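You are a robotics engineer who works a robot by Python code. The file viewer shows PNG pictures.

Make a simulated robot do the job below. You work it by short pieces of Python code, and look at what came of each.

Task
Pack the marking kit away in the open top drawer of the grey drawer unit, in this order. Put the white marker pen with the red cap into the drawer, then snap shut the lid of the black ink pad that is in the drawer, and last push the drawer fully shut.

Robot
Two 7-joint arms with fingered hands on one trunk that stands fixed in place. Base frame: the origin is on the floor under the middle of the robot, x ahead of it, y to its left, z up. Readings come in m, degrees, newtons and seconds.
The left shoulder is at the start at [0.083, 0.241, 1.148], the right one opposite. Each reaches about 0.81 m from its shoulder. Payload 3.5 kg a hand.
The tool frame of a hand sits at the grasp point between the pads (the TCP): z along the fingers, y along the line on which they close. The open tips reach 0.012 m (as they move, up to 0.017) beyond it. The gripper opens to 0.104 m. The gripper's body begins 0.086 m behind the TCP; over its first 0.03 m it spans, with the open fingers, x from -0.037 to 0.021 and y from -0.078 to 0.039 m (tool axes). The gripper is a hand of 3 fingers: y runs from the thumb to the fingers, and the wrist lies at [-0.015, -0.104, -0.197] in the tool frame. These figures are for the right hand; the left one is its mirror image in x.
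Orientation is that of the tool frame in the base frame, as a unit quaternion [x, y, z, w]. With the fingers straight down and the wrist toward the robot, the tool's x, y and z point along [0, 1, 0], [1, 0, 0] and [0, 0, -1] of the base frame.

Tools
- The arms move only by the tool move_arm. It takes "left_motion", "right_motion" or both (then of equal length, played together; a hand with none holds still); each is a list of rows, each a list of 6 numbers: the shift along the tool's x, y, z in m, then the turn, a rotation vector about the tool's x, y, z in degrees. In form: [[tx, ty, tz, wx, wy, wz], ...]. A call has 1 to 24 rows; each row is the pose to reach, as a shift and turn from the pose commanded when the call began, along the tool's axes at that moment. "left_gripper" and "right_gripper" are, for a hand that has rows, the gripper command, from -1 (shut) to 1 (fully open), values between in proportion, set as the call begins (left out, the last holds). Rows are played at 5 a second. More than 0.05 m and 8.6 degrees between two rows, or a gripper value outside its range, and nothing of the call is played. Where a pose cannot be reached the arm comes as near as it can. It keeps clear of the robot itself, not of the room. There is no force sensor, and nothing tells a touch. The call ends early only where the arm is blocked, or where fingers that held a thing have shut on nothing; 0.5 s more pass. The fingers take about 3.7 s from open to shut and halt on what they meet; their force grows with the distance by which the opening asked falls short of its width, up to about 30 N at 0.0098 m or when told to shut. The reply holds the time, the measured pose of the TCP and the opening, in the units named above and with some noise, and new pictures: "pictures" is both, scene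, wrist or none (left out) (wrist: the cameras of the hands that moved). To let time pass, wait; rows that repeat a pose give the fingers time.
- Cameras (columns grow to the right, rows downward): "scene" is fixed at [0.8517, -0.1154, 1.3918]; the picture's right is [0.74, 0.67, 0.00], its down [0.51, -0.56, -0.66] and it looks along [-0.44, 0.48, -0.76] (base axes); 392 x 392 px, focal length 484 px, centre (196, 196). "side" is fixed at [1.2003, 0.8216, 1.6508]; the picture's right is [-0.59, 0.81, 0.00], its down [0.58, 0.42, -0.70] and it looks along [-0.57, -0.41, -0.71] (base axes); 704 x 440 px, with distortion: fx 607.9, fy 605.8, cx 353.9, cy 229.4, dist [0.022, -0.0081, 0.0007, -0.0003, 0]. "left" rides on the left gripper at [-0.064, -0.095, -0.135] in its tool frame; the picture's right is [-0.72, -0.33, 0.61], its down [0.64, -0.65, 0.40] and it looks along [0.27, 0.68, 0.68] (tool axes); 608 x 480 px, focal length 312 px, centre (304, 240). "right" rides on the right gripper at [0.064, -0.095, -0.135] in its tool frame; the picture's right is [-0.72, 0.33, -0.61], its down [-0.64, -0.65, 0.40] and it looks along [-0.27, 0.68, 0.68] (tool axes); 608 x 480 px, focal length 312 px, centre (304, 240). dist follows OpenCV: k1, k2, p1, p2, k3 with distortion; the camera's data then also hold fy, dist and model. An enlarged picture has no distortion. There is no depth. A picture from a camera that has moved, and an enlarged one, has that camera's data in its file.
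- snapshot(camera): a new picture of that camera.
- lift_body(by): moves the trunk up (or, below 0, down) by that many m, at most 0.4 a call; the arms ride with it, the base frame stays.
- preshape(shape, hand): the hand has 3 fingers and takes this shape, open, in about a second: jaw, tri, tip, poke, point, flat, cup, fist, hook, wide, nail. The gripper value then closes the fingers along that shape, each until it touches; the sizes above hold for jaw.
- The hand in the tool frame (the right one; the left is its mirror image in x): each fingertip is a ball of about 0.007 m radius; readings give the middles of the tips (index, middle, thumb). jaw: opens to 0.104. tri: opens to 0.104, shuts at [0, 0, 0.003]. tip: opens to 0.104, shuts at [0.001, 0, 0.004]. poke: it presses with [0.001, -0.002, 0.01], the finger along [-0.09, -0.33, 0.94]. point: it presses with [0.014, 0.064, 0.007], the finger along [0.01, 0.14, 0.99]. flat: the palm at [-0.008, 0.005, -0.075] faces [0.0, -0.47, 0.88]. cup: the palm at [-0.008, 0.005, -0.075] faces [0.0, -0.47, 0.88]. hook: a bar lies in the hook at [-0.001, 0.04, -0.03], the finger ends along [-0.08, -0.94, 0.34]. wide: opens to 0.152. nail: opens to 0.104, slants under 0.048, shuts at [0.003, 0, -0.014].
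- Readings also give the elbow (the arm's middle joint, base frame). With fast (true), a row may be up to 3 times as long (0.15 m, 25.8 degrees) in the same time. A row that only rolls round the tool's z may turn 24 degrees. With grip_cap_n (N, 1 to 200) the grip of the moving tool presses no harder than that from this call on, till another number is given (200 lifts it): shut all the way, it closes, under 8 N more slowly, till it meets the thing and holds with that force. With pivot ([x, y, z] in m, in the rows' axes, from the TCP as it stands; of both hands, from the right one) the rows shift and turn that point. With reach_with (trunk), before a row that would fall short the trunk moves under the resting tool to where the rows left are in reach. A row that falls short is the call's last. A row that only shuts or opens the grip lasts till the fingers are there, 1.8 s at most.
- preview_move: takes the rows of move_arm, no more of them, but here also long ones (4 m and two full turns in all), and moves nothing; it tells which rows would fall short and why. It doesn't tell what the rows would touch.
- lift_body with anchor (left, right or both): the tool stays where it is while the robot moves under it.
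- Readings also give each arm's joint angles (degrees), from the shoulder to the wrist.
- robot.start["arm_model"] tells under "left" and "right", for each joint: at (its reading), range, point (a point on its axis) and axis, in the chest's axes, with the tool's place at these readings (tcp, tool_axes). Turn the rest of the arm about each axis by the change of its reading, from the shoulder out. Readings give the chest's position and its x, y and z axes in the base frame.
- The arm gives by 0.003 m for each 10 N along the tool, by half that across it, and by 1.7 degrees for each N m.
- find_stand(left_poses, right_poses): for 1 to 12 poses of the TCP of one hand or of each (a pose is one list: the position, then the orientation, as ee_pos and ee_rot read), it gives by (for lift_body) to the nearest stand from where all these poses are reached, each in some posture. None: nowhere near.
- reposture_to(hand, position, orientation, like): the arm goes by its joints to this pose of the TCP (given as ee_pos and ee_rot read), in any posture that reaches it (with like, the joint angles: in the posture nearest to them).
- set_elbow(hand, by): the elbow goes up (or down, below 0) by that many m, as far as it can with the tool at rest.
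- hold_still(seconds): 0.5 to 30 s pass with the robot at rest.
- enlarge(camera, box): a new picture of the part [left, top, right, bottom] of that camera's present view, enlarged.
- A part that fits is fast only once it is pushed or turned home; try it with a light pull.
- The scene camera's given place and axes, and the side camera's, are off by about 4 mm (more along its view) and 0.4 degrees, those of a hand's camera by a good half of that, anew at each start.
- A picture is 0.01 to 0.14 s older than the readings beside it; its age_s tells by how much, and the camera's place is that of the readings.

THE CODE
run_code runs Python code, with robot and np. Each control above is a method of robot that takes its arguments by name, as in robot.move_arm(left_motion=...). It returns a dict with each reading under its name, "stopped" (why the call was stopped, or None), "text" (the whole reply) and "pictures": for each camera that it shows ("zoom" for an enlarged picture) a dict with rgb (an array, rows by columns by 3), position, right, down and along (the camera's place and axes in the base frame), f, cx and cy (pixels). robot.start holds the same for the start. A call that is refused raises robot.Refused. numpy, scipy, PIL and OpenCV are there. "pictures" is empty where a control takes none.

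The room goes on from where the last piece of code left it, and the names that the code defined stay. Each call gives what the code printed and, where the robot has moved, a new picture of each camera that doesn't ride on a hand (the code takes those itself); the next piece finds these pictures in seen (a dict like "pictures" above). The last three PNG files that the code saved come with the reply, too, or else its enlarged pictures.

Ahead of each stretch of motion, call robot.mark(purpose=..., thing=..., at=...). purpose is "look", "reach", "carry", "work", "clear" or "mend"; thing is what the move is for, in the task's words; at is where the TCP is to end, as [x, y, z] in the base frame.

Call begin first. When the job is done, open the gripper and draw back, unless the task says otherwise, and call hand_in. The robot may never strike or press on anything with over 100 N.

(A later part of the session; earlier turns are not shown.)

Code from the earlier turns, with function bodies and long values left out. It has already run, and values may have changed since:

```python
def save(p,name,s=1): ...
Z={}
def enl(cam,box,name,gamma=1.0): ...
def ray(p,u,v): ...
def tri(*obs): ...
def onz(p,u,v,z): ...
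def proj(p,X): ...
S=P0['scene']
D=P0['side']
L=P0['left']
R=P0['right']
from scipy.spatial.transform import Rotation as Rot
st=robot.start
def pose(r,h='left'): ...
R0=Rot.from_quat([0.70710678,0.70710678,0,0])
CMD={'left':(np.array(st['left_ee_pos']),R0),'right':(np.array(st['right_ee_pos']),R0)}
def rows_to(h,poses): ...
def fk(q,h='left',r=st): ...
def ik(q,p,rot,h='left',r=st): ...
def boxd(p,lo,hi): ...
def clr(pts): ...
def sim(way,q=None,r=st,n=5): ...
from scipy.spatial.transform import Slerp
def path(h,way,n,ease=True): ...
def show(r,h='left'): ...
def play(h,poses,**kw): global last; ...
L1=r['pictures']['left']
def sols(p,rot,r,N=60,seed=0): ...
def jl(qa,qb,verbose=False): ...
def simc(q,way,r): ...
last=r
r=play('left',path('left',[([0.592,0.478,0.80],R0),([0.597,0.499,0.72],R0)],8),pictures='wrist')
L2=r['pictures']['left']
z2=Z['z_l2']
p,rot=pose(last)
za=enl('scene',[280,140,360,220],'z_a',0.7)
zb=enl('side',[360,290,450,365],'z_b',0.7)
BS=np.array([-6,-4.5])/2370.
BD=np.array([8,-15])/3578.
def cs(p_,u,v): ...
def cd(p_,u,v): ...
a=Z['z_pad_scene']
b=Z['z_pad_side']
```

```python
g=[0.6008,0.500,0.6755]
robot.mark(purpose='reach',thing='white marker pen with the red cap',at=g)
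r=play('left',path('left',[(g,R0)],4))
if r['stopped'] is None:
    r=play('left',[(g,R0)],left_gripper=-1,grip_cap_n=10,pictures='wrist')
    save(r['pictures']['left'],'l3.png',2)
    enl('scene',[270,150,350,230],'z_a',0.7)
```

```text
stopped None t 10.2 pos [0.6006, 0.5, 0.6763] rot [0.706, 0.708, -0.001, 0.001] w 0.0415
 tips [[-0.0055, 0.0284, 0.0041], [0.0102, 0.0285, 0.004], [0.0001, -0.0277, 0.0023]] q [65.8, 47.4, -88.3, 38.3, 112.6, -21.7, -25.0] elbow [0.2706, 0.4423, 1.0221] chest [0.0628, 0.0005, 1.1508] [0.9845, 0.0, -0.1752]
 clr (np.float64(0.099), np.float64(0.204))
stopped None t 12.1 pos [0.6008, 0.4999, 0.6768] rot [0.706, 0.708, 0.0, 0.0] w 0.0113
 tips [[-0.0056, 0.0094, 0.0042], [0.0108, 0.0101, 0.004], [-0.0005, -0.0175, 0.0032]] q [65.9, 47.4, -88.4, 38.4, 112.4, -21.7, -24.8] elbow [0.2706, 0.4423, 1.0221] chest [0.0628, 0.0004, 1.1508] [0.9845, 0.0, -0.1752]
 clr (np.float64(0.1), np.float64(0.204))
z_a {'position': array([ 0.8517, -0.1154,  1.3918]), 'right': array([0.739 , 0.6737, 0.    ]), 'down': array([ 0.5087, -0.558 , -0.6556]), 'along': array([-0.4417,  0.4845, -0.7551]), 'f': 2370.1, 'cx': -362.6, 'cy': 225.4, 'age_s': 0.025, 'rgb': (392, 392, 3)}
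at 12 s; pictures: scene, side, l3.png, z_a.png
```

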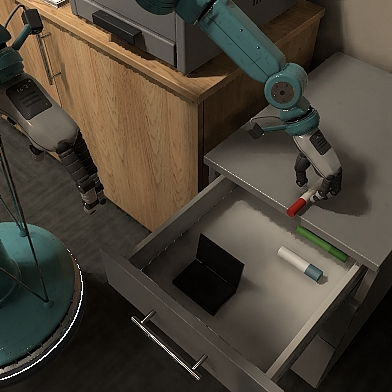

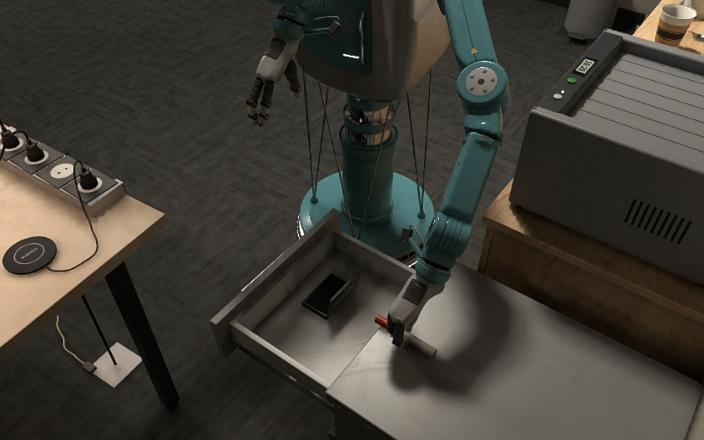

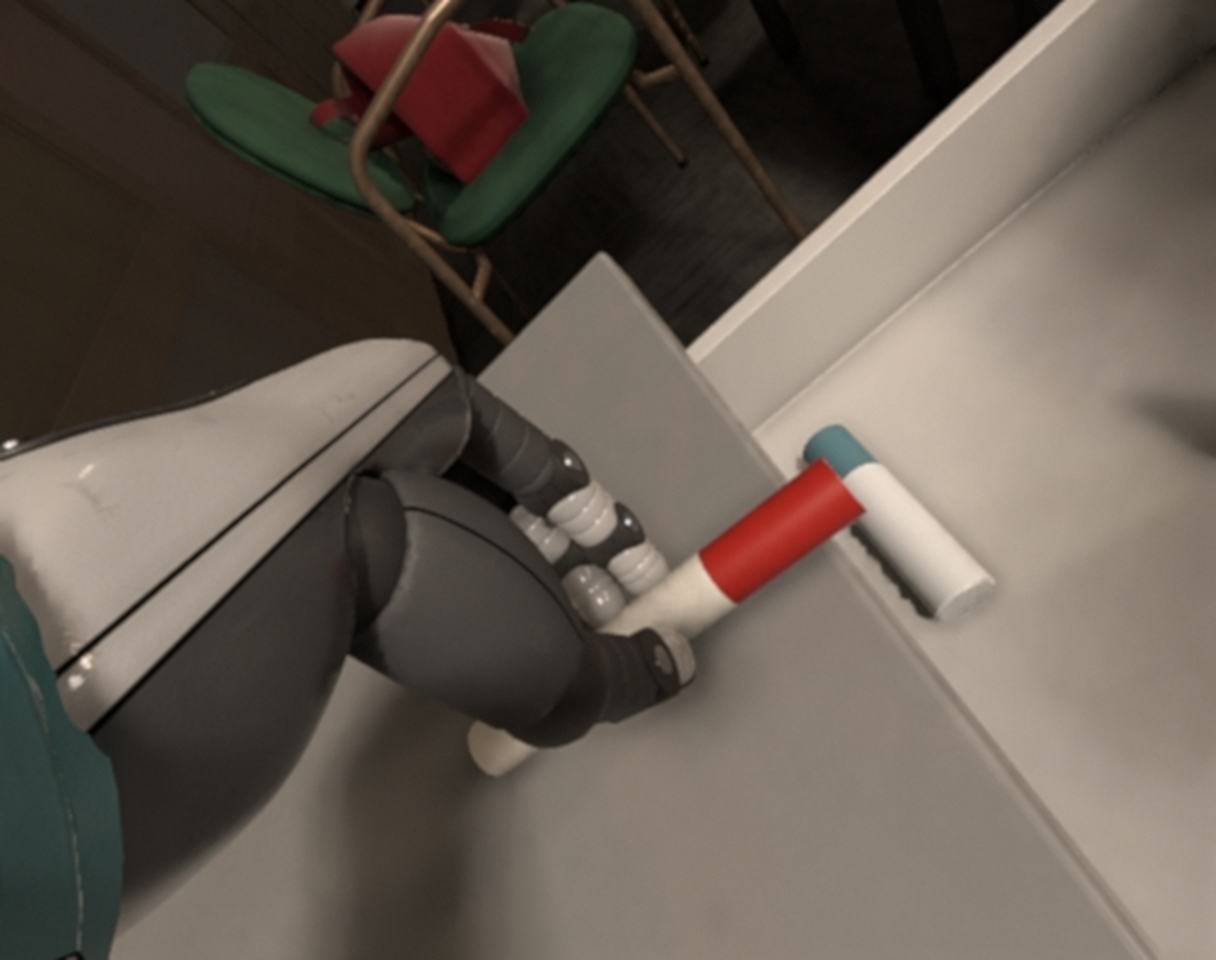

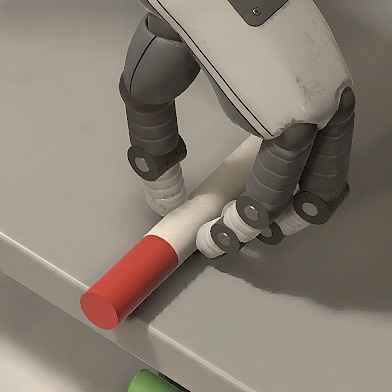

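```python
L3=r['pictures']['left']
robot.mark(purpose='carry',thing='white marker pen with the red cap',at=[0.655,0.32,0.557])
r=play('left',path('left',[([0.6008,0.500,0.69],R0),([0.603,0.492,0.715],R0)],5),pictures='wrist')
L4=r['pictures']['left']
save(L4,'l4.png',2)
enl('scene',[270,130,350,210],'z_a',0.7);enl('side',[350,280,450,360],'z_b',0.7)
```

```text
stopped None t 13.6 pos [0.6022, 0.492, 0.7153] rot [0.706, 0.708, 0.0, 0.0] w 0.0115
 tips [[-0.0071, 0.0083, 0.0039], [0.0108, 0.0101, 0.004], [-0.0005, -0.0175, 0.0032]] q [76.2, 53.7, -102.0, 51.9, 103.8, -19.8, -6.8] elbow [0.2642, 0.4664, 1.0645] chest [0.0632, 0.0002, 1.1507] [0.9846, 0.0, -0.175]
 clr (np.float64(0.096), np.float64(0.237))
z_a {'position': array([ 0.8517, -0.1154,  1.3918]), 'right': array([0.739 , 0.6737, 0.    ]), 'down': array([ 0.5087, -0.558 , -0.6556]), 'along': array([-0.4417,  0.4845, -0.7551]), 'f': 2370.1, 'cx': -362.6, 'cy': 323.4, 'age_s': 0.041, 'rgb': (392, 392, 3)}
z_b {'position': array([1.2003, 0.8216, 1.6508]), 'right': array([-0.5868,  0.8098,  0.    ]), 'down': array([ 0.5756,  0.4171, -0.7033]), 'along': array([-0.5695, -0.4127, -0.7109]), 'f': 3347.0, 'cx': 98.3, 'cy': -279.2, 'age_s': 0.052, 'rgb': (442, 704, 3)}
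at 14 s; pictures: scene, side, l4.png, z_a.png, z_b.png
```

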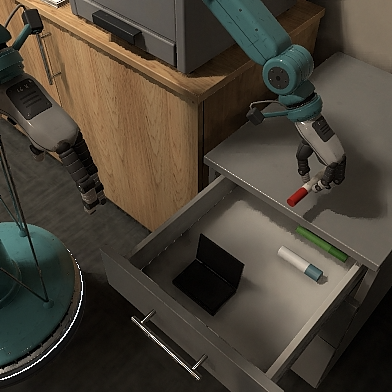

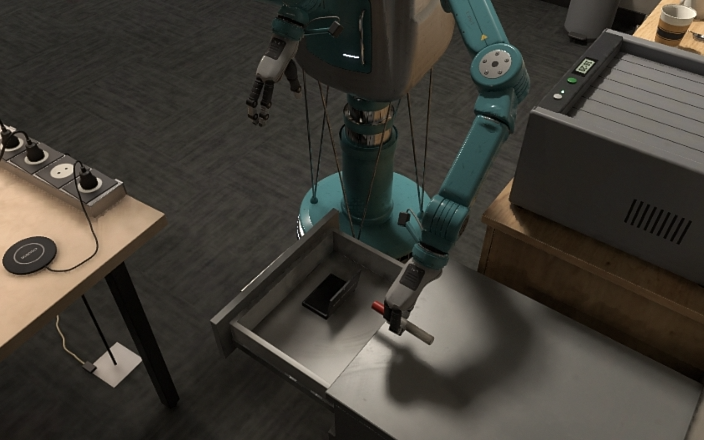

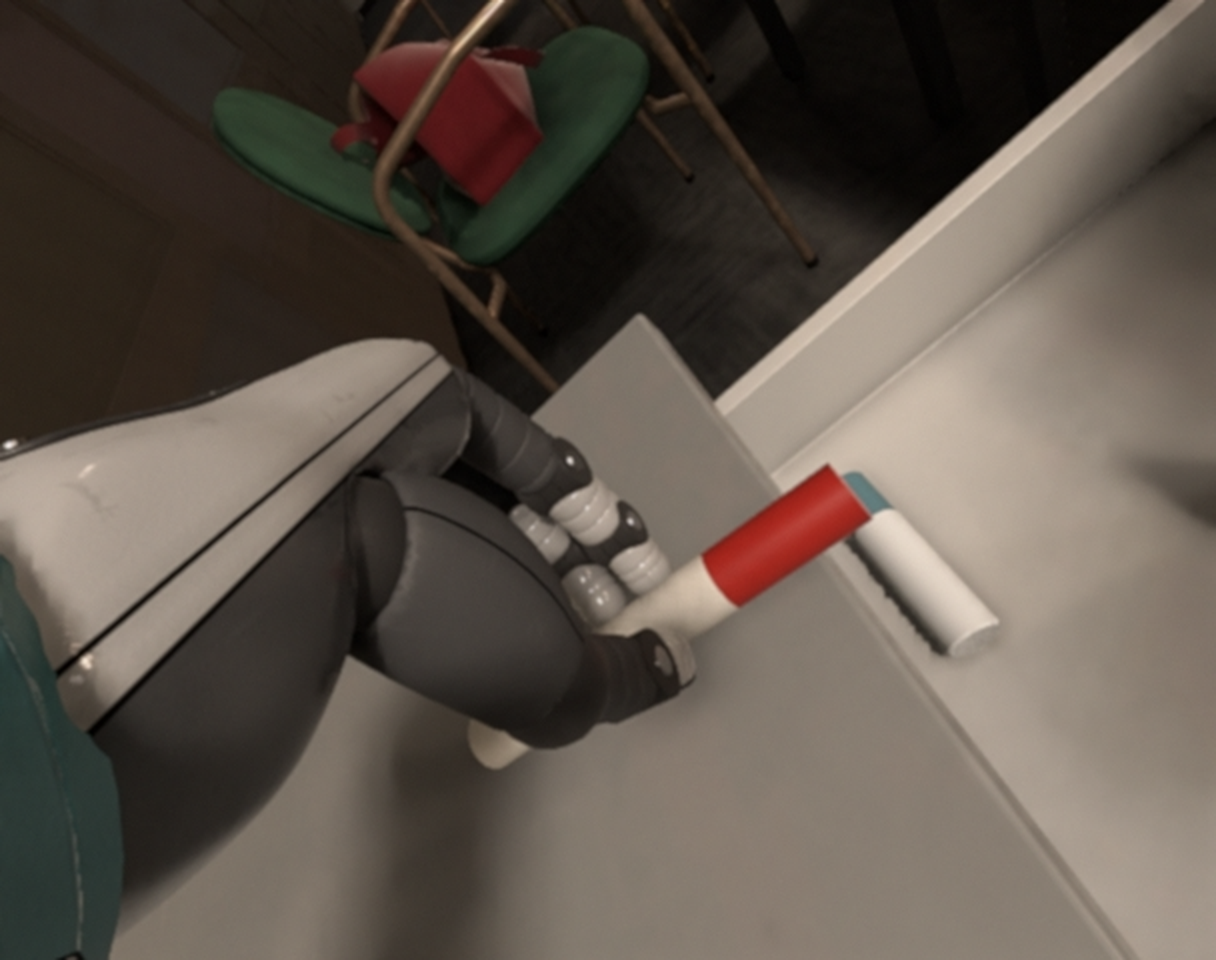

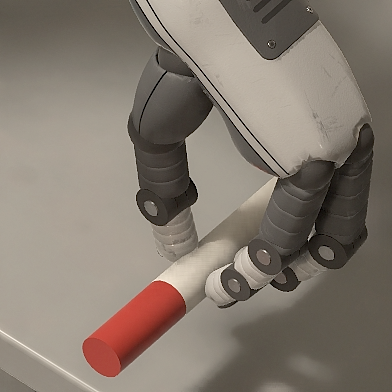

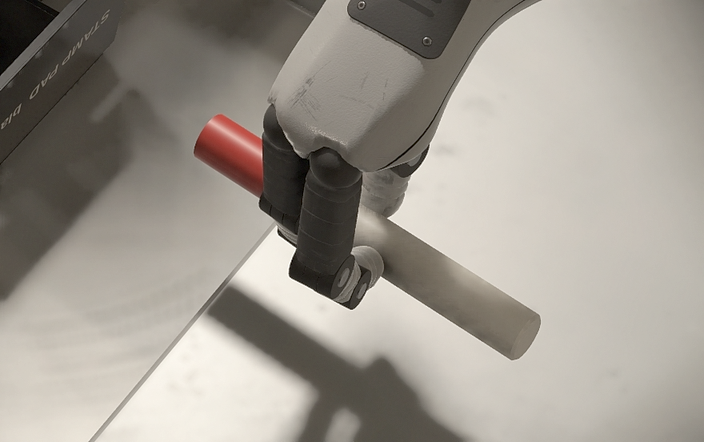

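```python
za=Z['z_a'];zb=Z['z_b']
p,rot=pose(last)
c1=tri(cs(za,102,357),cd(zb,209,135));c2=tri(cd(zb,526,337),(L4,487/2,746/2))
print(c1,c2,c1[0]-p,c2[0]-p)
robot.mark(purpose='carry',thing='white marker pen with the red cap',at=[0.658,0.29,0.557])
r=play('left',path('left',[([0.63,0.39,0.715],R0),([0.658,0.29,0.69],R0)],8))
print(r['right_elbow'])
```

```text
(array([0.5958, 0.4283, 0.7087]), [0.0001, 0.0001]) (array([0.6011, 0.5617, 0.7066]), [0.0006, 0.0006]) [-0.0064 -0.0637 -0.0066] [-0.0011  0.0697 -0.0087]
stopped None t 15.7 pos [0.6567, 0.2913, 0.6893] rot [0.706, 0.708, -0.001, 0.0] w 0.0094
 tips [[-0.006, 0.0084, 0.004], [0.0108, 0.0101, 0.004], [-0.0005, -0.0175, 0.0032]] q [79.4, 31.8, -109.3, 54.4, 56.6, -25.5, 53.9] elbow [0.3309, 0.3747, 1.0426] chest [0.0631, 0.0003, 1.1509] [0.9846, -0.0001, -0.1748]
 clr (np.float64(0.192), np.float64(0.294))
[0.3822, -0.2068, 1.1466]
at 16 s; pictures: scene, side
```

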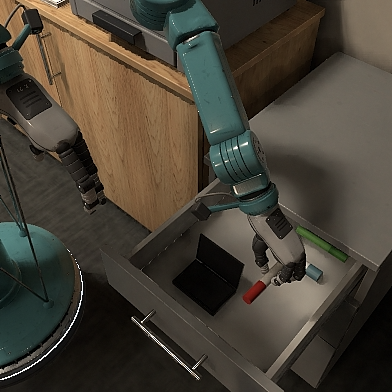

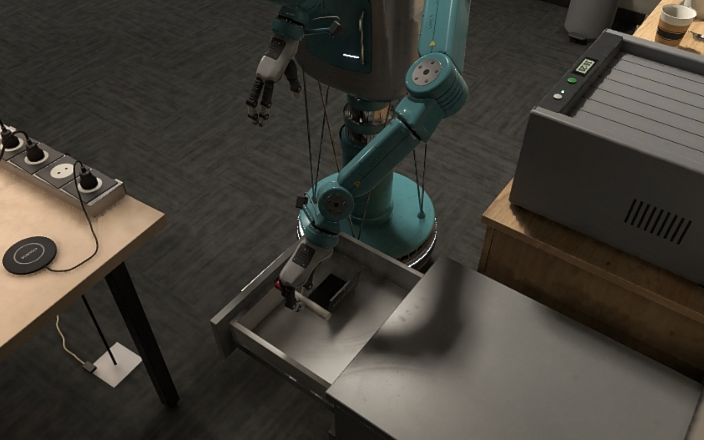

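```python
robot.mark(purpose='carry',thing='white marker pen with the red cap',at=[0.658,0.29,0.557])
r=robot.lift_body(by=-0.10);last=r;show(r);print(r['right_ee_pos'],r['right_elbow'])
L5=robot.snapshot(camera='left')['pictures']['left'];save(L5,'l5.png',2)
enl('scene',[200,230,340,370],'z_a',0.7);enl('side',[250,260,390,370],'z_b',0.7)
```

```text
stopped None t 17.4 pos [0.6568, 0.2903, 0.5924] rot [0.708, 0.707, 0.001, 0.002] w 0.0094
 tips [[-0.0053, 0.0073, 0.0041], [0.0108, 0.0101, 0.004], [-0.0005, -0.0175, 0.0032]] q [57.4, 36.8, -56.1, 70.4, 32.8, -45.5, 36.6] elbow [0.3023, 0.4031, 0.8618] chest [0.1012, 0.0013, 1.0511] [0.9593, 0.0001, -0.2825]
 clr (np.float64(0.147), np.float64(0.141))
[0.4437, 0.0837, 0.8457] [0.416, -0.1979, 1.0896]
z_a {'position': array([ 0.8517, -0.1154,  1.3918]), 'right': array([0.739 , 0.6737, 0.    ]), 'down': array([ 0.5087, -0.558 , -0.6556]), 'along': array([-0.4417,  0.4845, -0.7551]), 'f': 1354.3, 'cx': -11.2, 'cy': -95.2, 'age_s': 0.041, 'rgb': (392, 392, 3)}
z_b {'position': array([1.2003, 0.8216, 1.6508]), 'right': array([-0.5868,  0.8098,  0.    ]), 'down': array([ 0.5756,  0.4171, -0.7033]), 'along': array([-0.5695, -0.4127, -0.7109]), 'f': 2437.4, 'cx': 487.7, 'cy': -123.1, 'age_s': 0.053, 'rgb': (442, 704, 3)}
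at 17 s; pictures: scene, side, l5.png, z_a.png, z_b.png
```

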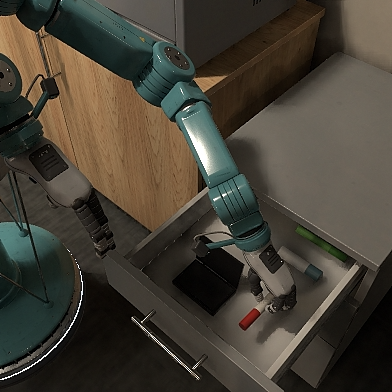

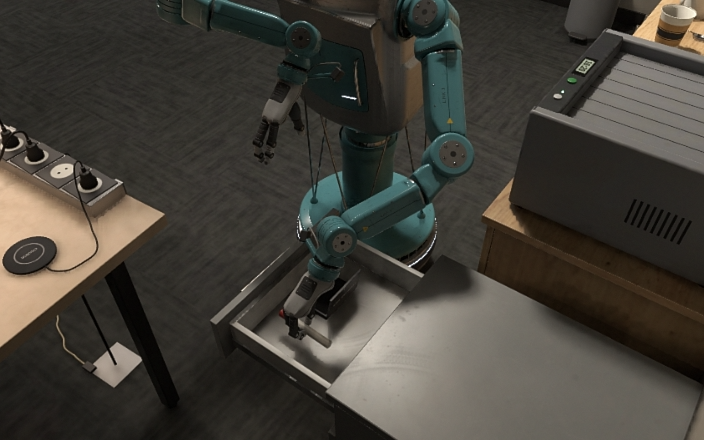

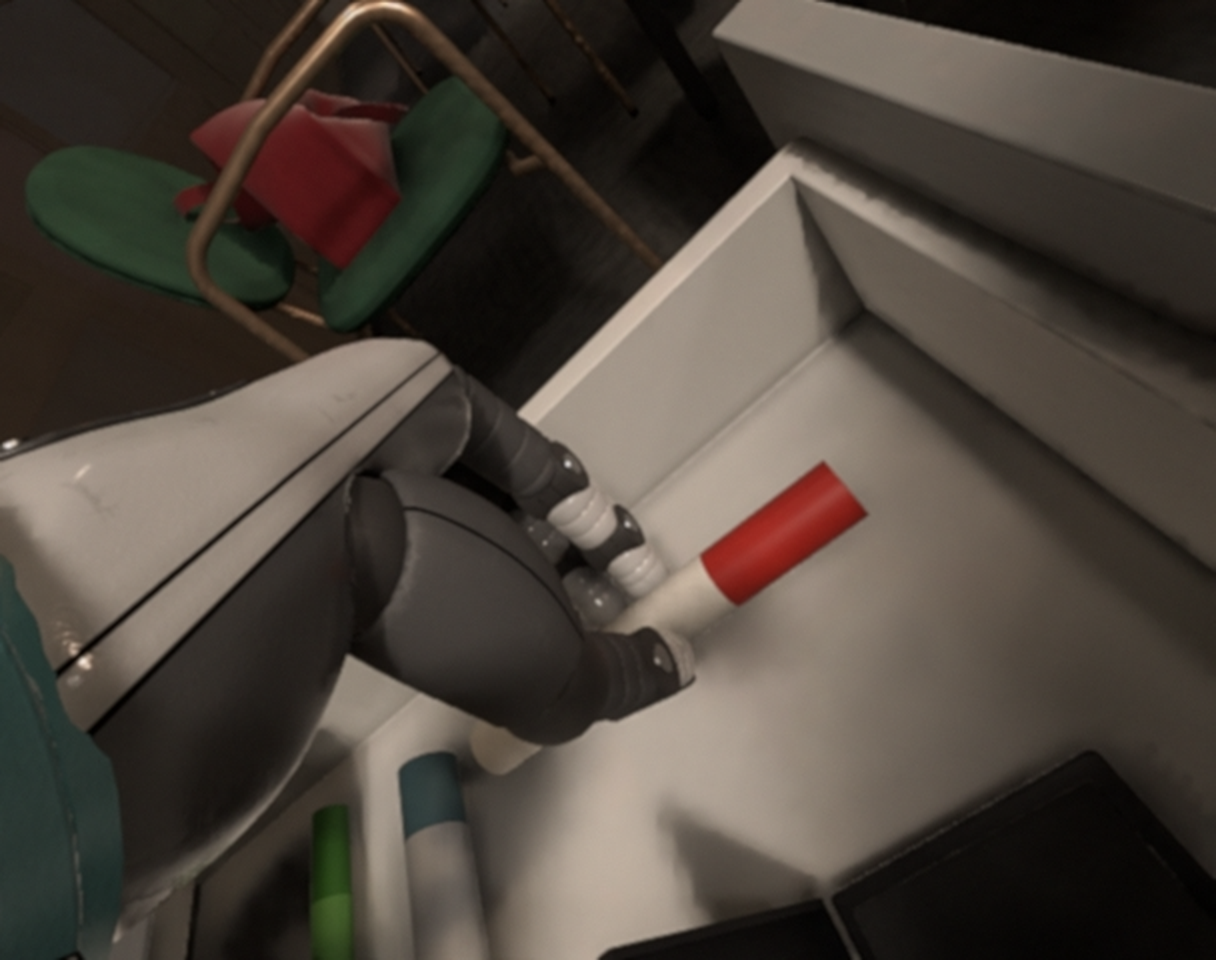

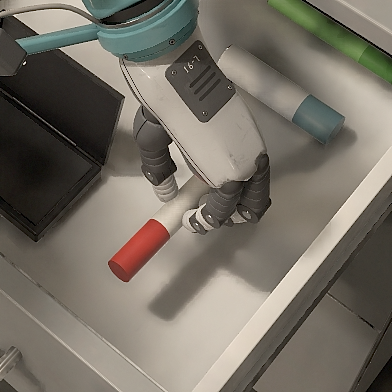

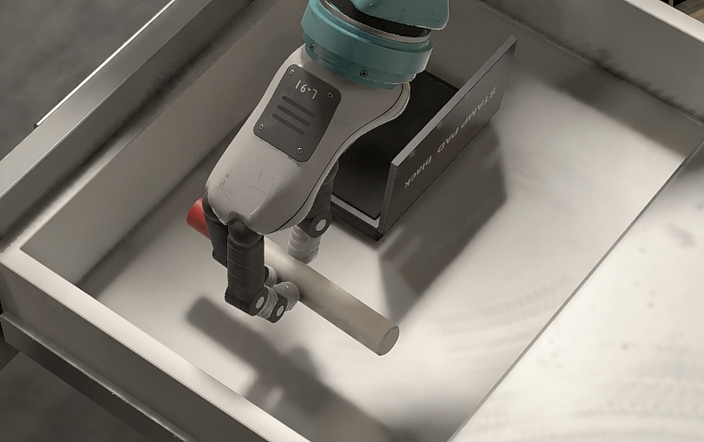

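```python
za=Z['z_a'];zb=Z['z_b']
p,rot=pose(last)
print('floor corner',tri((L5,862/2,309/2),(L1,1078/2,360/2),(L,932/2,247/2),(R,374/2,424/2)))
print('top inner corner',tri((L5,792/2,177/2),(L1,1068/2,302/2),cd(zb,20,248)))
print('glue cap',tri(cs(za,335,129),(L3,825/2,440/2),(L5,428/2,765/2)))
print('glue butt',tri(cs(za,226,64),(L3,969/2,600/2),(L4,976/2,640/2)))
print('glue dia',np.linalg.norm(onz(za,309,93,0.551)-onz(za,291,121,0.551)))
print('pad corner bottom',tri(cs(za,37,242),cd(Z['z_pad_side'],215,296)))
print('pad back bottom',onz(*cd(zb,378,241),0.539),onz(*cd(zb,378,241),0.541))
c1=tri(cs(za,119,270),(L5,845/2,487/2));c2=tri(cd(zb,389,340),(L5,490/2,748/2))
print(c1,c2,c1[0]-p,c2[0]-p)
```

```text
floor corner (array([0.7227, 0.1842, 0.5516]), [0.0012, 0.0018, 0.0007, 0.0028])
top inner corner (array([0.7334, 0.1778, 0.6031]), [0.0013, 0.0012, 0.0005])
glue cap (array([0.6908, 0.4311, 0.5492]), [0.0033, 0.0012, 0.0029])
glue butt (array([0.5964, 0.4309, 0.5428]), [0.0016, 0.0011, 0.0008])
glue dia 0.0291358885225764
pad corner bottom (array([0.5869, 0.2272, 0.5412]), [0.0003, 0.0003])
pad back bottom [0.5848 0.2963 0.539 ] [0.5859 0.2973 0.541 ]
(array([0.6514, 0.2287, 0.584 ]), [0.0017, 0.0017]) (array([0.6552, 0.3601, 0.5831]), [0.0, 0.0]) [-0.0054 -0.0616 -0.0084] [-0.0016  0.0698 -0.0093]
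at 17 s; pictures: none, as the robot has not moved
```

```python
CMD['left']=(p.copy(),R0)
g=[0.657,0.2903,0.5565]
robot.mark(purpose='carry',thing='white marker pen with the red cap',at=g)
r=play('left',path('left',[(g,R0)],5),pictures='wrist')
L6=r['pictures']['left'];save(L6,'l6.png',2)
enl('scene',[210,280,300,370],'z_a',0.7);enl('side',[270,310,360,380],'z_b',0.7)
```

```text
stopped None t 18.8 pos [0.6582, 0.2897, 0.5547] rot [0.708, 0.707, 0.0, 0.001] w 0.0094
 tips [[-0.0053, 0.0073, 0.0041], [0.0108, 0.0101, 0.004], [-0.0005, -0.0175, 0.0032]] q [56.3, 32.8, -56.7, 62.0, 31.8, -39.5, 35.0] elbow [0.3046, 0.3845, 0.8501] chest [0.1017, 0.0014, 1.0509] [0.9591, 0.0, -0.2831]
 clr (np.float64(0.165), np.float64(0.146))
z_a {'position': array([ 0.8517, -0.1154,  1.3918]), 'right': array([0.739 , 0.6737, 0.    ]), 'down': array([ 0.5087, -0.558 , -0.6556]), 'along': array([-0.4417,  0.4845, -0.7551]), 'f': 2106.7, 'cx': -61.0, 'cy': -365.9, 'age_s': 0.02, 'rgb': (392, 392, 3)}
z_b {'position': array([1.2003, 0.8216, 1.6508]), 'right': array([-0.5868,  0.8098,  0.    ]), 'down': array([ 0.5756,  0.4171, -0.7033]), 'along': array([-0.5695, -0.4127, -0.7109]), 'f': 3833.2, 'cx': 596.9, 'cy': -509.5, 'age_s': 0.032, 'rgb': (442, 704, 3)}
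at 19 s; pictures: scene, side, l6.png, z_a.png, z_b.png
```

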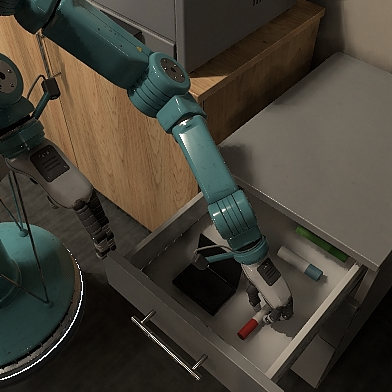

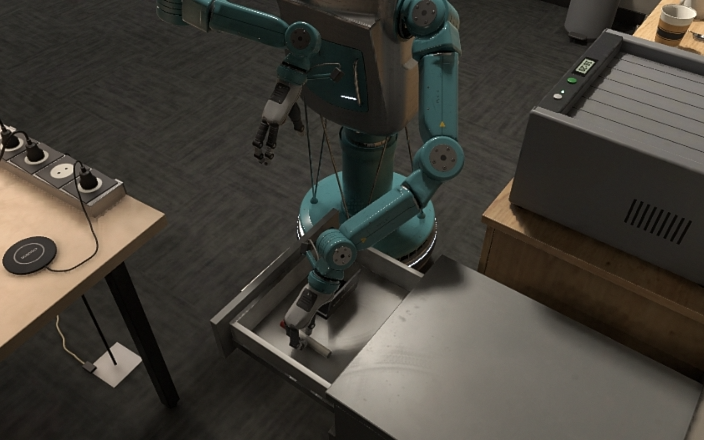

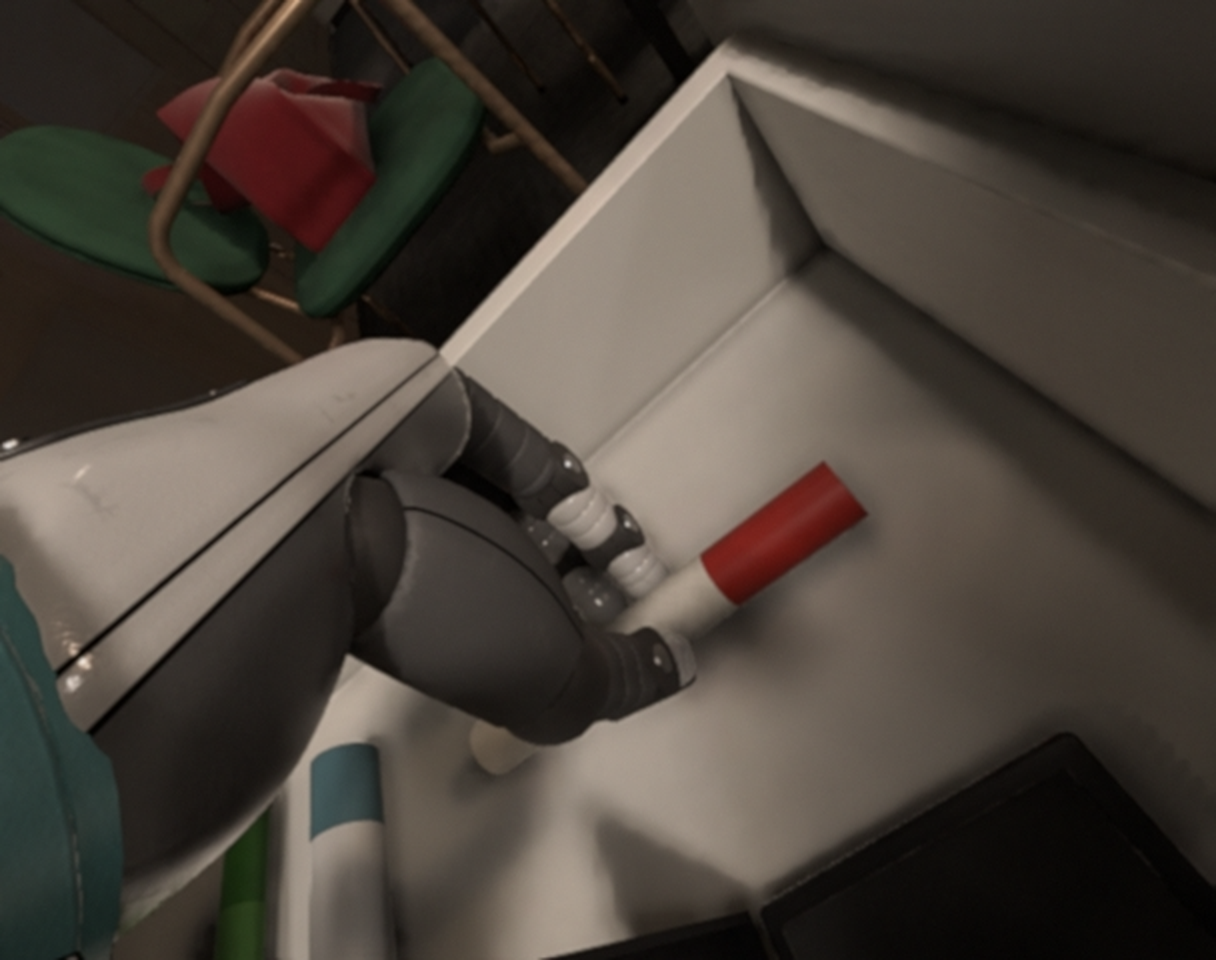

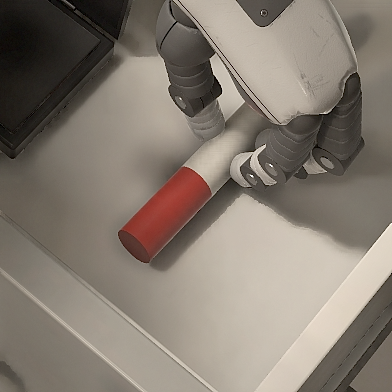

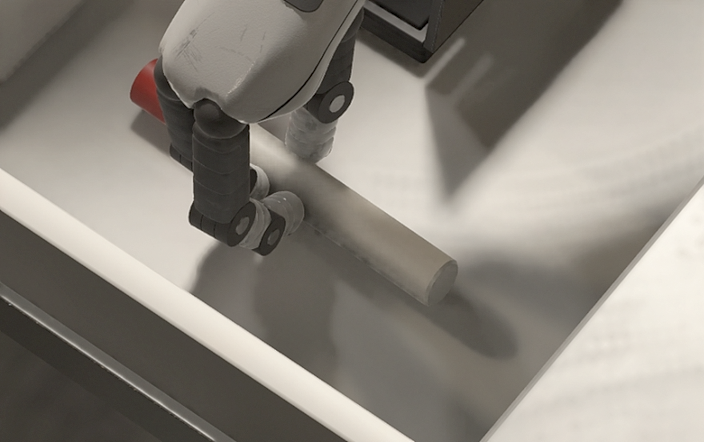

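```python
robot.mark(purpose='clear',thing='white marker pen with the red cap',at=[0.657,0.29,0.66])
g=[0.657,0.2903,0.556]
r=play('left',[(g,R0)],left_gripper=-0.3,pictures='wrist')
save(r['pictures']['left'],'l7.png',2)
sim([[0.657,0.29,0.62],[0.62,0.33,0.665],[0.535,0.34,0.66],[0.535,0.335,0.615],[0.535,0.24,0.565]],r=last,n=2)
```

```text
stopped None t 20.4 pos [0.6574, 0.29, 0.5536] rot [0.708, 0.707, 0.0, 0.001] w 0.0333
 tips [[-0.0057, 0.0245, 0.0054], [0.0112, 0.025, 0.0041], [-0.0002, -0.027, 0.0039]] q [56.2, 32.7, -56.7, 61.8, 31.8, -39.4, 35.0] elbow [0.3029, 0.3828, 0.8482] chest [0.1017, 0.0014, 1.0509] [0.9591, 0.0, -0.2831]
 clr (np.float64(0.165), np.float64(0.146))
[0.657 0.291 0.586] elbow [0.301 0.401 0.86 ] (np.float64(0.15), np.float64(0.141)) [ 57.  36. -56.  70.  33. -45.  36.]
[0.657 0.29  0.62 ] elbow [0.3   0.413 0.871] (np.float64(0.138), np.float64(0.14)) [ 59.  39. -55.  76.  34. -51.  37.]
[0.638 0.31  0.643] elbow [0.283 0.44  0.883] (np.float64(0.106), np.float64(0.136)) [ 57.  45. -54.  84.  36. -53.  38.]
[0.62  0.33  0.665] elbow [0.265 0.464 0.898] (np.float64(0.077), np.float64(0.142)) [ 56.  52. -52.  91.  39. -55.  39.]
[0.577 0.335 0.663] elbow [0.233 0.487 0.907] (np.float64(0.045), np.float64(0.143)) [ 50.  58. -51. 101.  36. -54.  45.]
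[0.535 0.34  0.66 ] elbow [0.204 0.506 0.922] (np.float64(0.025), np.float64(0.147)) [ 43.  65. -51. 110.  33. -53.  51.]
[0.535 0.337 0.638] elbow [0.205 0.5   0.911] (np.float64(0.031), np.float64(0.134)) [ 42.  63. -51. 107.  30. -50.  52.]
[0.535 0.335 0.615] elbow [0.206 0.493 0.899] (np.float64(0.038), np.float64(0.122)) [ 41.  60. -52. 104.  27. -48.  52.]
[0.535 0.287 0.59 ] elbow [0.217 0.466 0.866] (np.float64(0.065), np.float64(0.109)) [ 40.  52. -54. 103.  20. -53.  56.]
[0.535 0.24  0.565] elbow [0.228 0.433 0.836] (np.float64(0.098), np.float64(0.1)) [ 39.  44. -56.  99.  13. -55.  58.]
at 20 s; pictures: scene, side, l7.png
```

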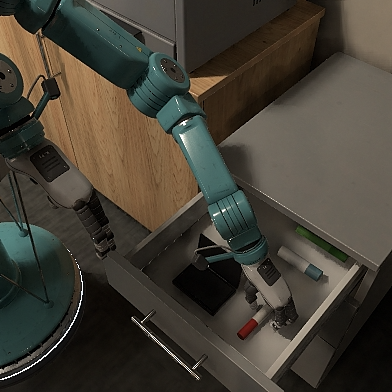

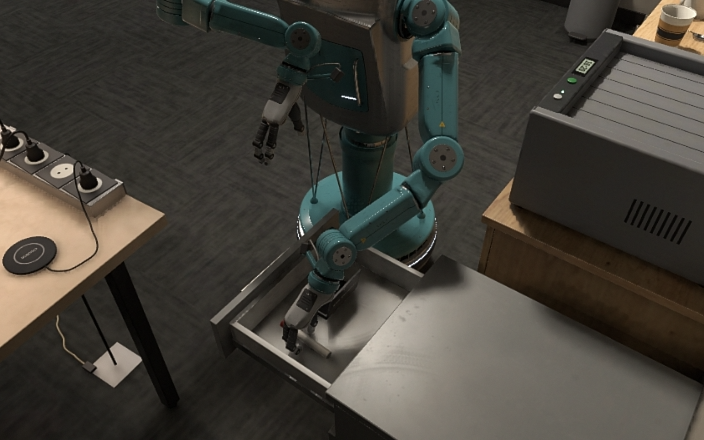

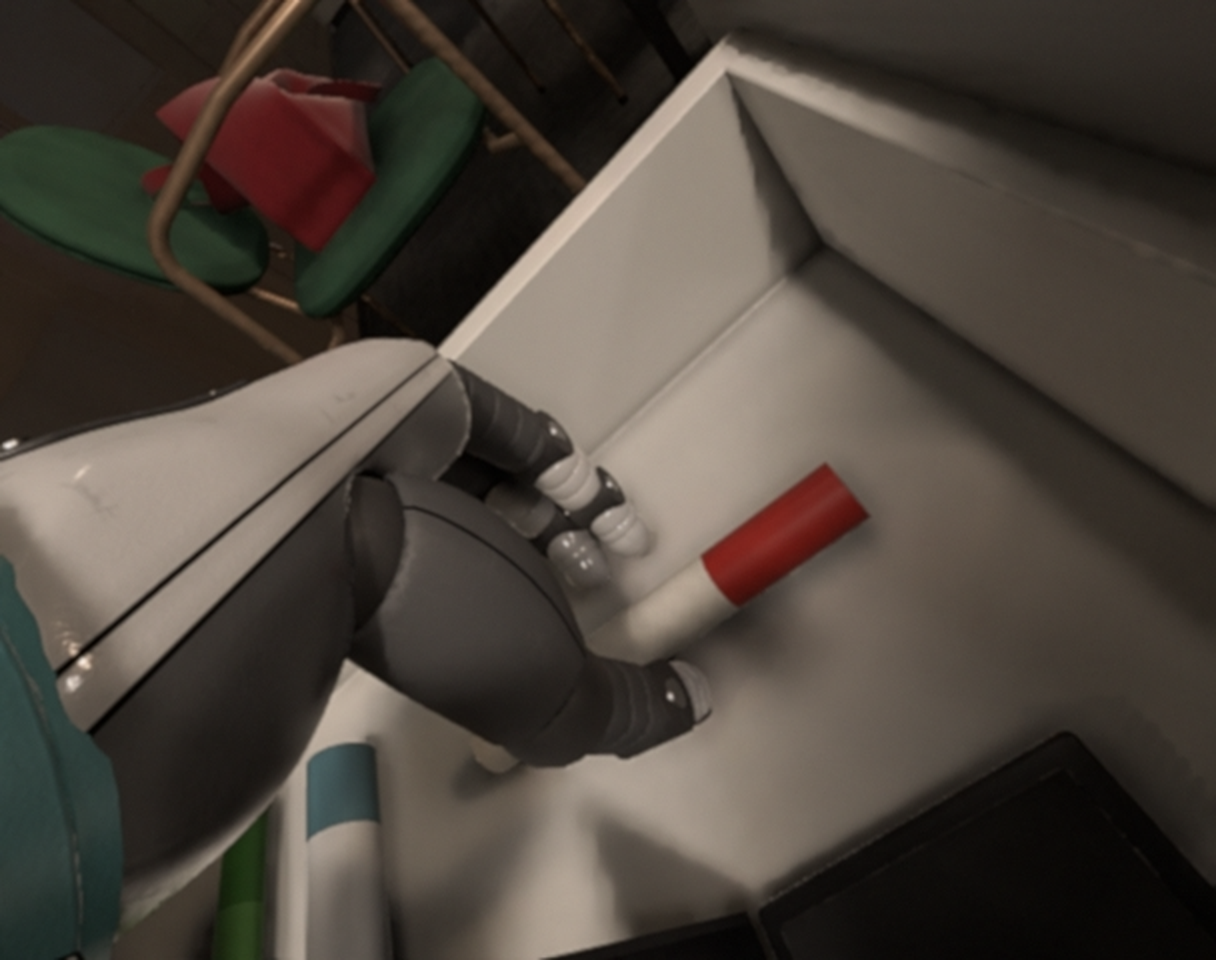

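```python
def segd(a,b,c,d):
    A=np.array([a+(b-a)*t for t in np.linspace(0,1,15)]);B=np.array([c+(d-c)*t for t in np.linspace(0,1,15)])
    return np.linalg.norm(A[:,None]-B[None],axis=2).min()
def rclr(q,r):
    pts,_,t,T=fk(q,'left',r);rp,_,rt,RT=fk(r['right_joint angles'],'right',r)
    ls=[(pts[1],pts[3]),(pts[3],pts[5]),(pts[5],t),(pts[5],t+T@[-0.064,-0.095,-0.135])]
    rs=[(rp[5],rt+RT@[0,0.06,0]),(rp[5],rt+RT@[0,-0.06,0]),(rp[5],rt+RT@[0.064,-0.095,-0.135]),(rp[3],rp[5])]
    return round(float(min(segd(*a,*b) for a in ls for b in rs)),3)
def sim2(way,q,r,n=2):
    q=np.array(q,float);_,_,p,T=fk(q,'left',r);ro=Rot.from_matrix(T)
    for w,rw in way:
        sl=Slerp([0,1],Rot.concatenate([ro,rw]))
        for t in np.linspace(0,1,n*6+1)[1:]:
            tg=p+(np.array(w)-p)*t
            q=ik(q,tg,sl(t),'left',r)
            if abs(t*n-round(t*n))<1e-6:
                pts,_,tc,_=fk(q,'left',r);print(tc.round(3),'el',pts[3].round(3),[float(x) for x in clr(pts)],'R',rclr(q,r),q.round(0))
        p=np.array(w);ro=rw
def ori(roll=0,yaw=0,pitch=0): return Rot.from_euler('z',yaw,degrees=True)*Rot.from_euler('x',roll,degrees=True)*Rot.from_euler('y',pitch,degrees=True)*R0
Rp=ori(45,10)
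way=[([0.535,0.34,0.655],R0),([0.535,0.335,0.615],R0),([0.535,0.24,0.565],R0),([0.535,0.22,0.67],R0),([0.53,0.11,0.67],Rp),([0.53,0.125,0.61],Rp),([0.53,0.445,0.61],Rp)]
qu=ik(last['left_joint angles'],[0.657,0.29,0.655],R0,'left',st)
sim2(way,qu,st)
print()
qd=ik([50,10,10,80,0,-70,-10],[0.657,0.29,0.655],R0,'left',last)
sim2(way,qd,last)
```

```text
[0.596 0.315 0.655] el [0.246 0.412 0.959] [0.12, 0.202] R 0.227 [ 47.  39. -58.  68.  33. -39.  38.]
[0.535 0.34  0.655] el [0.196 0.456 0.967] [0.075, 0.177] R 0.252 [ 38.  50. -56.  84.  28. -39.  45.]
[0.535 0.337 0.635] el [0.198 0.446 0.957] [0.085, 0.168] R 0.263 [ 37.  47. -56.  80.  26. -36.  45.]
[0.535 0.335 0.615] el [0.201 0.435 0.948] [0.096, 0.161] R 0.275 [ 37.  44. -56.  75.  25. -34.  45.]
[0.535 0.287 0.59 ] el [0.207 0.402 0.924] [0.129, 0.175] R 0.263 [ 35.  37. -56.  71.  16. -35.  49.]
[0.535 0.24  0.565] el [0.214 0.363 0.904] [0.168, 0.196] R 0.246 [ 35.  28. -55.  65.   9. -36.  53.]
[0.535 0.23  0.618] el [0.211 0.387 0.915] [0.144, 0.192] R 0.207 [ 35.  33. -54.  80.  11. -46.  53.]
[0.535 0.22  0.67 ] el [0.214 0.402 0.927] [0.129, 0.193] R 0.162 [ 37.  36. -53.  91.  14. -56.  53.]
[0.532 0.165 0.67 ] el [0.258 0.304 0.909] [0.229, 0.245] R 0.091 [ 44.  17. -63.  81.  -5. -83.  55.]
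[0.53 0.11 0.67] el [0.282 0.157 0.936] [0.324, 0.385] R 0.067 [ 51. -11. -72.  40. -14. -91.  56.]
[0.53  0.118 0.64 ] el [0.276 0.131 0.943] [0.325, 0.411] R 0.074 [ 52. -16. -72.  25. -15. -82.  60.]
[0.52  0.132 0.619] el [0.267 0.134 0.933] [0.325, 0.404] R 0.09 [ 48. -16. -66.  24. -23. -79.  61.]
[0.53  0.285 0.61 ] el [0.252 0.281 0.9  ] [0.251, 0.259] R 0.171 [ 42.  12. -63.  54. -20. -78.  54.]
[0.53  0.445 0.61 ] el [0.231 0.373 0.92 ] [0.158, 0.184] R 0.255 [ 40.  31. -60.  57. -15. -63.  52.]

[0.596 0.315 0.655] el [0.232 0.272 0.765] [0.254, 0.211] R 0.175 [ 33.   5.  12.  97.   9. -78. -12.]
[0.535 0.34  0.655] el [0.18  0.283 0.751] [0.225, 0.184] R 0.206 [ 23.   6.  17. 110.  14. -81. -14.]
[0.535 0.337 0.635] el [0.174 0.279 0.749] [0.228, 0.183] R 0.21 [ 21.   5.  17. 107.  14. -77. -15.]
[0.535 0.335 0.615] el [0.169 0.275 0.748] [0.23, 0.183] R 0.216 [ 20.   5.  16. 104.  13. -73. -15.]
[0.535 0.287 0.59 ] el [0.16  0.244 0.745] [0.266, 0.221] R 0.191 [ 19.  -1.  12. 103.   7. -68. -13.]
[0.535 0.24  0.565] el [0.154 0.215 0.745] [0.292, 0.261] R 0.177 [ 17.  -6.   8.  99.  -0. -63. -10.]
[0.535 0.23  0.618] el [0.162 0.206 0.747] [0.293, 0.272] R 0.134 [ 19.  -8.   7. 109.  -2. -73.  -9.]
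[0.535 0.22  0.67 ] el [0.179 0.198 0.751] [0.293, 0.287] R 0.098 [ 22.  -9.   5. 116.  -5. -84.  -8.]
[0.532 0.165 0.67 ] el [0.181 0.151 0.763] [0.293, 0.332] R 0.023 [ 23. -16. -15. 106. -42. -84.   3.]
[0.53 0.11 0.67] el [0.212 0.11  0.788] [0.293, 0.359] R 0.078 [ 31. -23. -27.  79. -69. -91.  17.]
[0.53  0.118 0.64 ] el [0.21  0.118 0.784] [0.293, 0.355] R 0.084 [ 30. -22. -26.  75. -68. -88.  21.]
[0.53  0.125 0.61 ] el [0.211 0.125 0.781] [0.293, 0.351] R 0.094 [ 30. -20. -26.  70. -67. -85.  26.]
[0.53  0.285 0.61 ] el [0.18  0.214 0.749] [0.292, 0.283] R 0.111 [ 22.  -4. -15.  91. -54. -77.  12.]
[0.53  0.445 0.61 ] el [0.17  0.304 0.753] [0.227, 0.195] R 0.232 [ 20.  12.  -1.  94. -35. -67.   4.]
at 20 s; pictures: none, as the robot has not moved
```

```python
robot.mark(purpose='clear',thing='white marker pen with the red cap',at=[0.652,0.30,0.66])
r=play('left',path('left',[([0.657,0.2903,0.60],R0),([0.652,0.30,0.66],R0)],5))
robot.mark(purpose='reach',thing='lid of the black ink pad',at=[0.535,0.335,0.615])
by=0.815-r['left_elbow'][2]
print(by)
if by<-0.015:
    r=robot.set_elbow(hand='left',by=float(by));last=r;show(r)
r=robot.preshape(shape='poke',hand='left');last=r;show(r)
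L8=robot.snapshot(camera='left')['pictures']['left'];save(L8,'l8.png',2)
enl('scene',[200,220,340,360],'z_a',0.7);enl('side',[240,240,380,370],'z_b',0.7)
sim2(way,r['left_joint angles'],r)
```

```text
stopped None t 21.9 pos [0.653, 0.2993, 0.6586] rot [0.708, 0.707, 0.001, 0.002] w 0.0333
 tips [[-0.0057, 0.0245, 0.0054], [0.0112, 0.025, 0.0041], [-0.0002, -0.027, 0.0039]] q [59.1, 43.0, -52.4, 82.7, 36.5, -55.4, 36.3] elbow [0.2965, 0.4287, 0.8852] chest [0.1017, 0.0014, 1.0509] [0.9591, 0.0, -0.2831]
 clr (np.float64(0.12), np.float64(0.141))
-0.07020000000000004
stopped None t 23.2 pos [0.6531, 0.2989, 0.6585] rot [0.708, 0.707, 0.0, 0.001] w 0.0333
 tips [[-0.0057, 0.0245, 0.0054], [0.0112, 0.025, 0.0041], [-0.0002, -0.027, 0.0039]] q [44.9, 26.3, -19.0, 82.6, 23.6, -66.6, 14.5] elbow [0.2742, 0.3651, 0.8188] chest [0.1017, 0.0014, 1.0509] [0.9591, 0.0, -0.2832]
 clr (np.float64(0.171), np.float64(0.144))
stopped None t 24.8 pos [0.6535, 0.2988, 0.6589] rot [0.708, 0.707, 0.001, 0.001] w 0.0003
 tips [[-0.0014, 0.0048, 0.0042], [0.0089, -0.0026, -0.0446], [-0.011, 0.002, -0.0387]] q [45.0, 26.4, -19.1, 82.6, 23.5, -66.5, 14.7] elbow [0.2754, 0.3656, 0.8186] chest [0.1017, 0.0014, 1.0509] [0.9591, 0.0, -0.2832]
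 clr (np.float64(0.171), np.float64(0.143))
z_a {'position': array([ 0.8517, -0.1154,  1.3918]), 'right': array([0.739 , 0.6737, 0.    ]), 'down': array([ 0.5087, -0.558 , -0.6556]), 'along': array([-0.4417,  0.4845, -0.7551]), 'f': 1354.3, 'cx': -11.2, 'cy': -67.2, 'age_s': 0.039, 'rgb': (392, 392, 3)}
z_b {'position': array([1.2003, 0.8216, 1.6508]), 'right': array([-0.5868,  0.8098,  0.    ]), 'down': array([ 0.5756,  0.4171, -0.7033]), 'along': array([-0.5695, -0.4127, -0.7109]), 'f': 2061.4, 'cx': 500.6, 'cy': -36.0, 'age_s': 0.051, 'rgb': (442, 704, 3)}
[0.594 0.321 0.657] el [0.221 0.4   0.807] [0.131, 0.11] R 0.18 [ 33.  33. -15.  98.  26. -69.  18.]
[0.535 0.34  0.655] el [0.164 0.428 0.81 ] [0.103, 0.087] R 0.206 [ 20.  39.  -9. 110.  28. -68.  20.]
[0.535 0.337 0.635] el [0.161 0.422 0.805] [0.109, 0.089] R 0.21 [ 19.  38. -10. 107.  26. -65.  20.]
[0.535 0.335 0.615] el [0.159 0.415 0.8  ] [0.116, 0.093] R 0.215 [ 19.  36. -11. 104.  25. -62.  19.]
[0.535 0.287 0.59 ] el [0.163 0.383 0.781] [0.148, 0.118] R 0.191 [ 19.  29. -15. 103.  16. -62.  22.]
[0.535 0.24  0.565] el [0.167 0.349 0.765] [0.182, 0.15] R 0.177 [ 20.  23. -20.  99.   8. -61.  25.]
[0.535 0.23  0.618] el [0.176 0.352 0.768] [0.179, 0.148] R 0.134 [ 22.  23. -19. 109.   9. -71.  26.]
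[0.535 0.22  0.67 ] el [0.194 0.351 0.772] [0.18, 0.149] R 0.098 [ 26.  23. -19. 116.  10. -82.  26.]
[0.532 0.165 0.67 ] el [0.245 0.278 0.771] [0.254, 0.221] R 0.044 [  37.   10.  -40.  106.  -19. -100.   30.]
[0.53 0.11 0.67] el [0.284 0.19  0.796] [0.293, 0.31] R 0.041 [  46.   -6.  -54.   79.  -36. -112.   33.]
[0.53  0.118 0.64 ] el [0.277 0.193 0.79 ] [0.293, 0.306] R 0.057 [  45.   -5.  -55.   75.  -35. -107.   36.]
[0.53  0.125 0.61 ] el [0.272 0.195 0.787] [0.293, 0.304] R 0.074 [  44.   -5.  -55.   70.  -35. -103.   40.]
[0.53  0.285 0.61 ] el [0.239 0.324 0.779] [0.207, 0.176] R 0.114 [ 37.  20. -47.  91. -28. -97.  34.]
[0.53  0.445 0.61 ] el [0.203 0.421 0.816] [0.11, 0.095] R 0.237 [ 31.  40. -37.  94. -16. -81.  33.]
at 25 s; pictures: scene, side, l8.png, z_a.png, z_b.png
```

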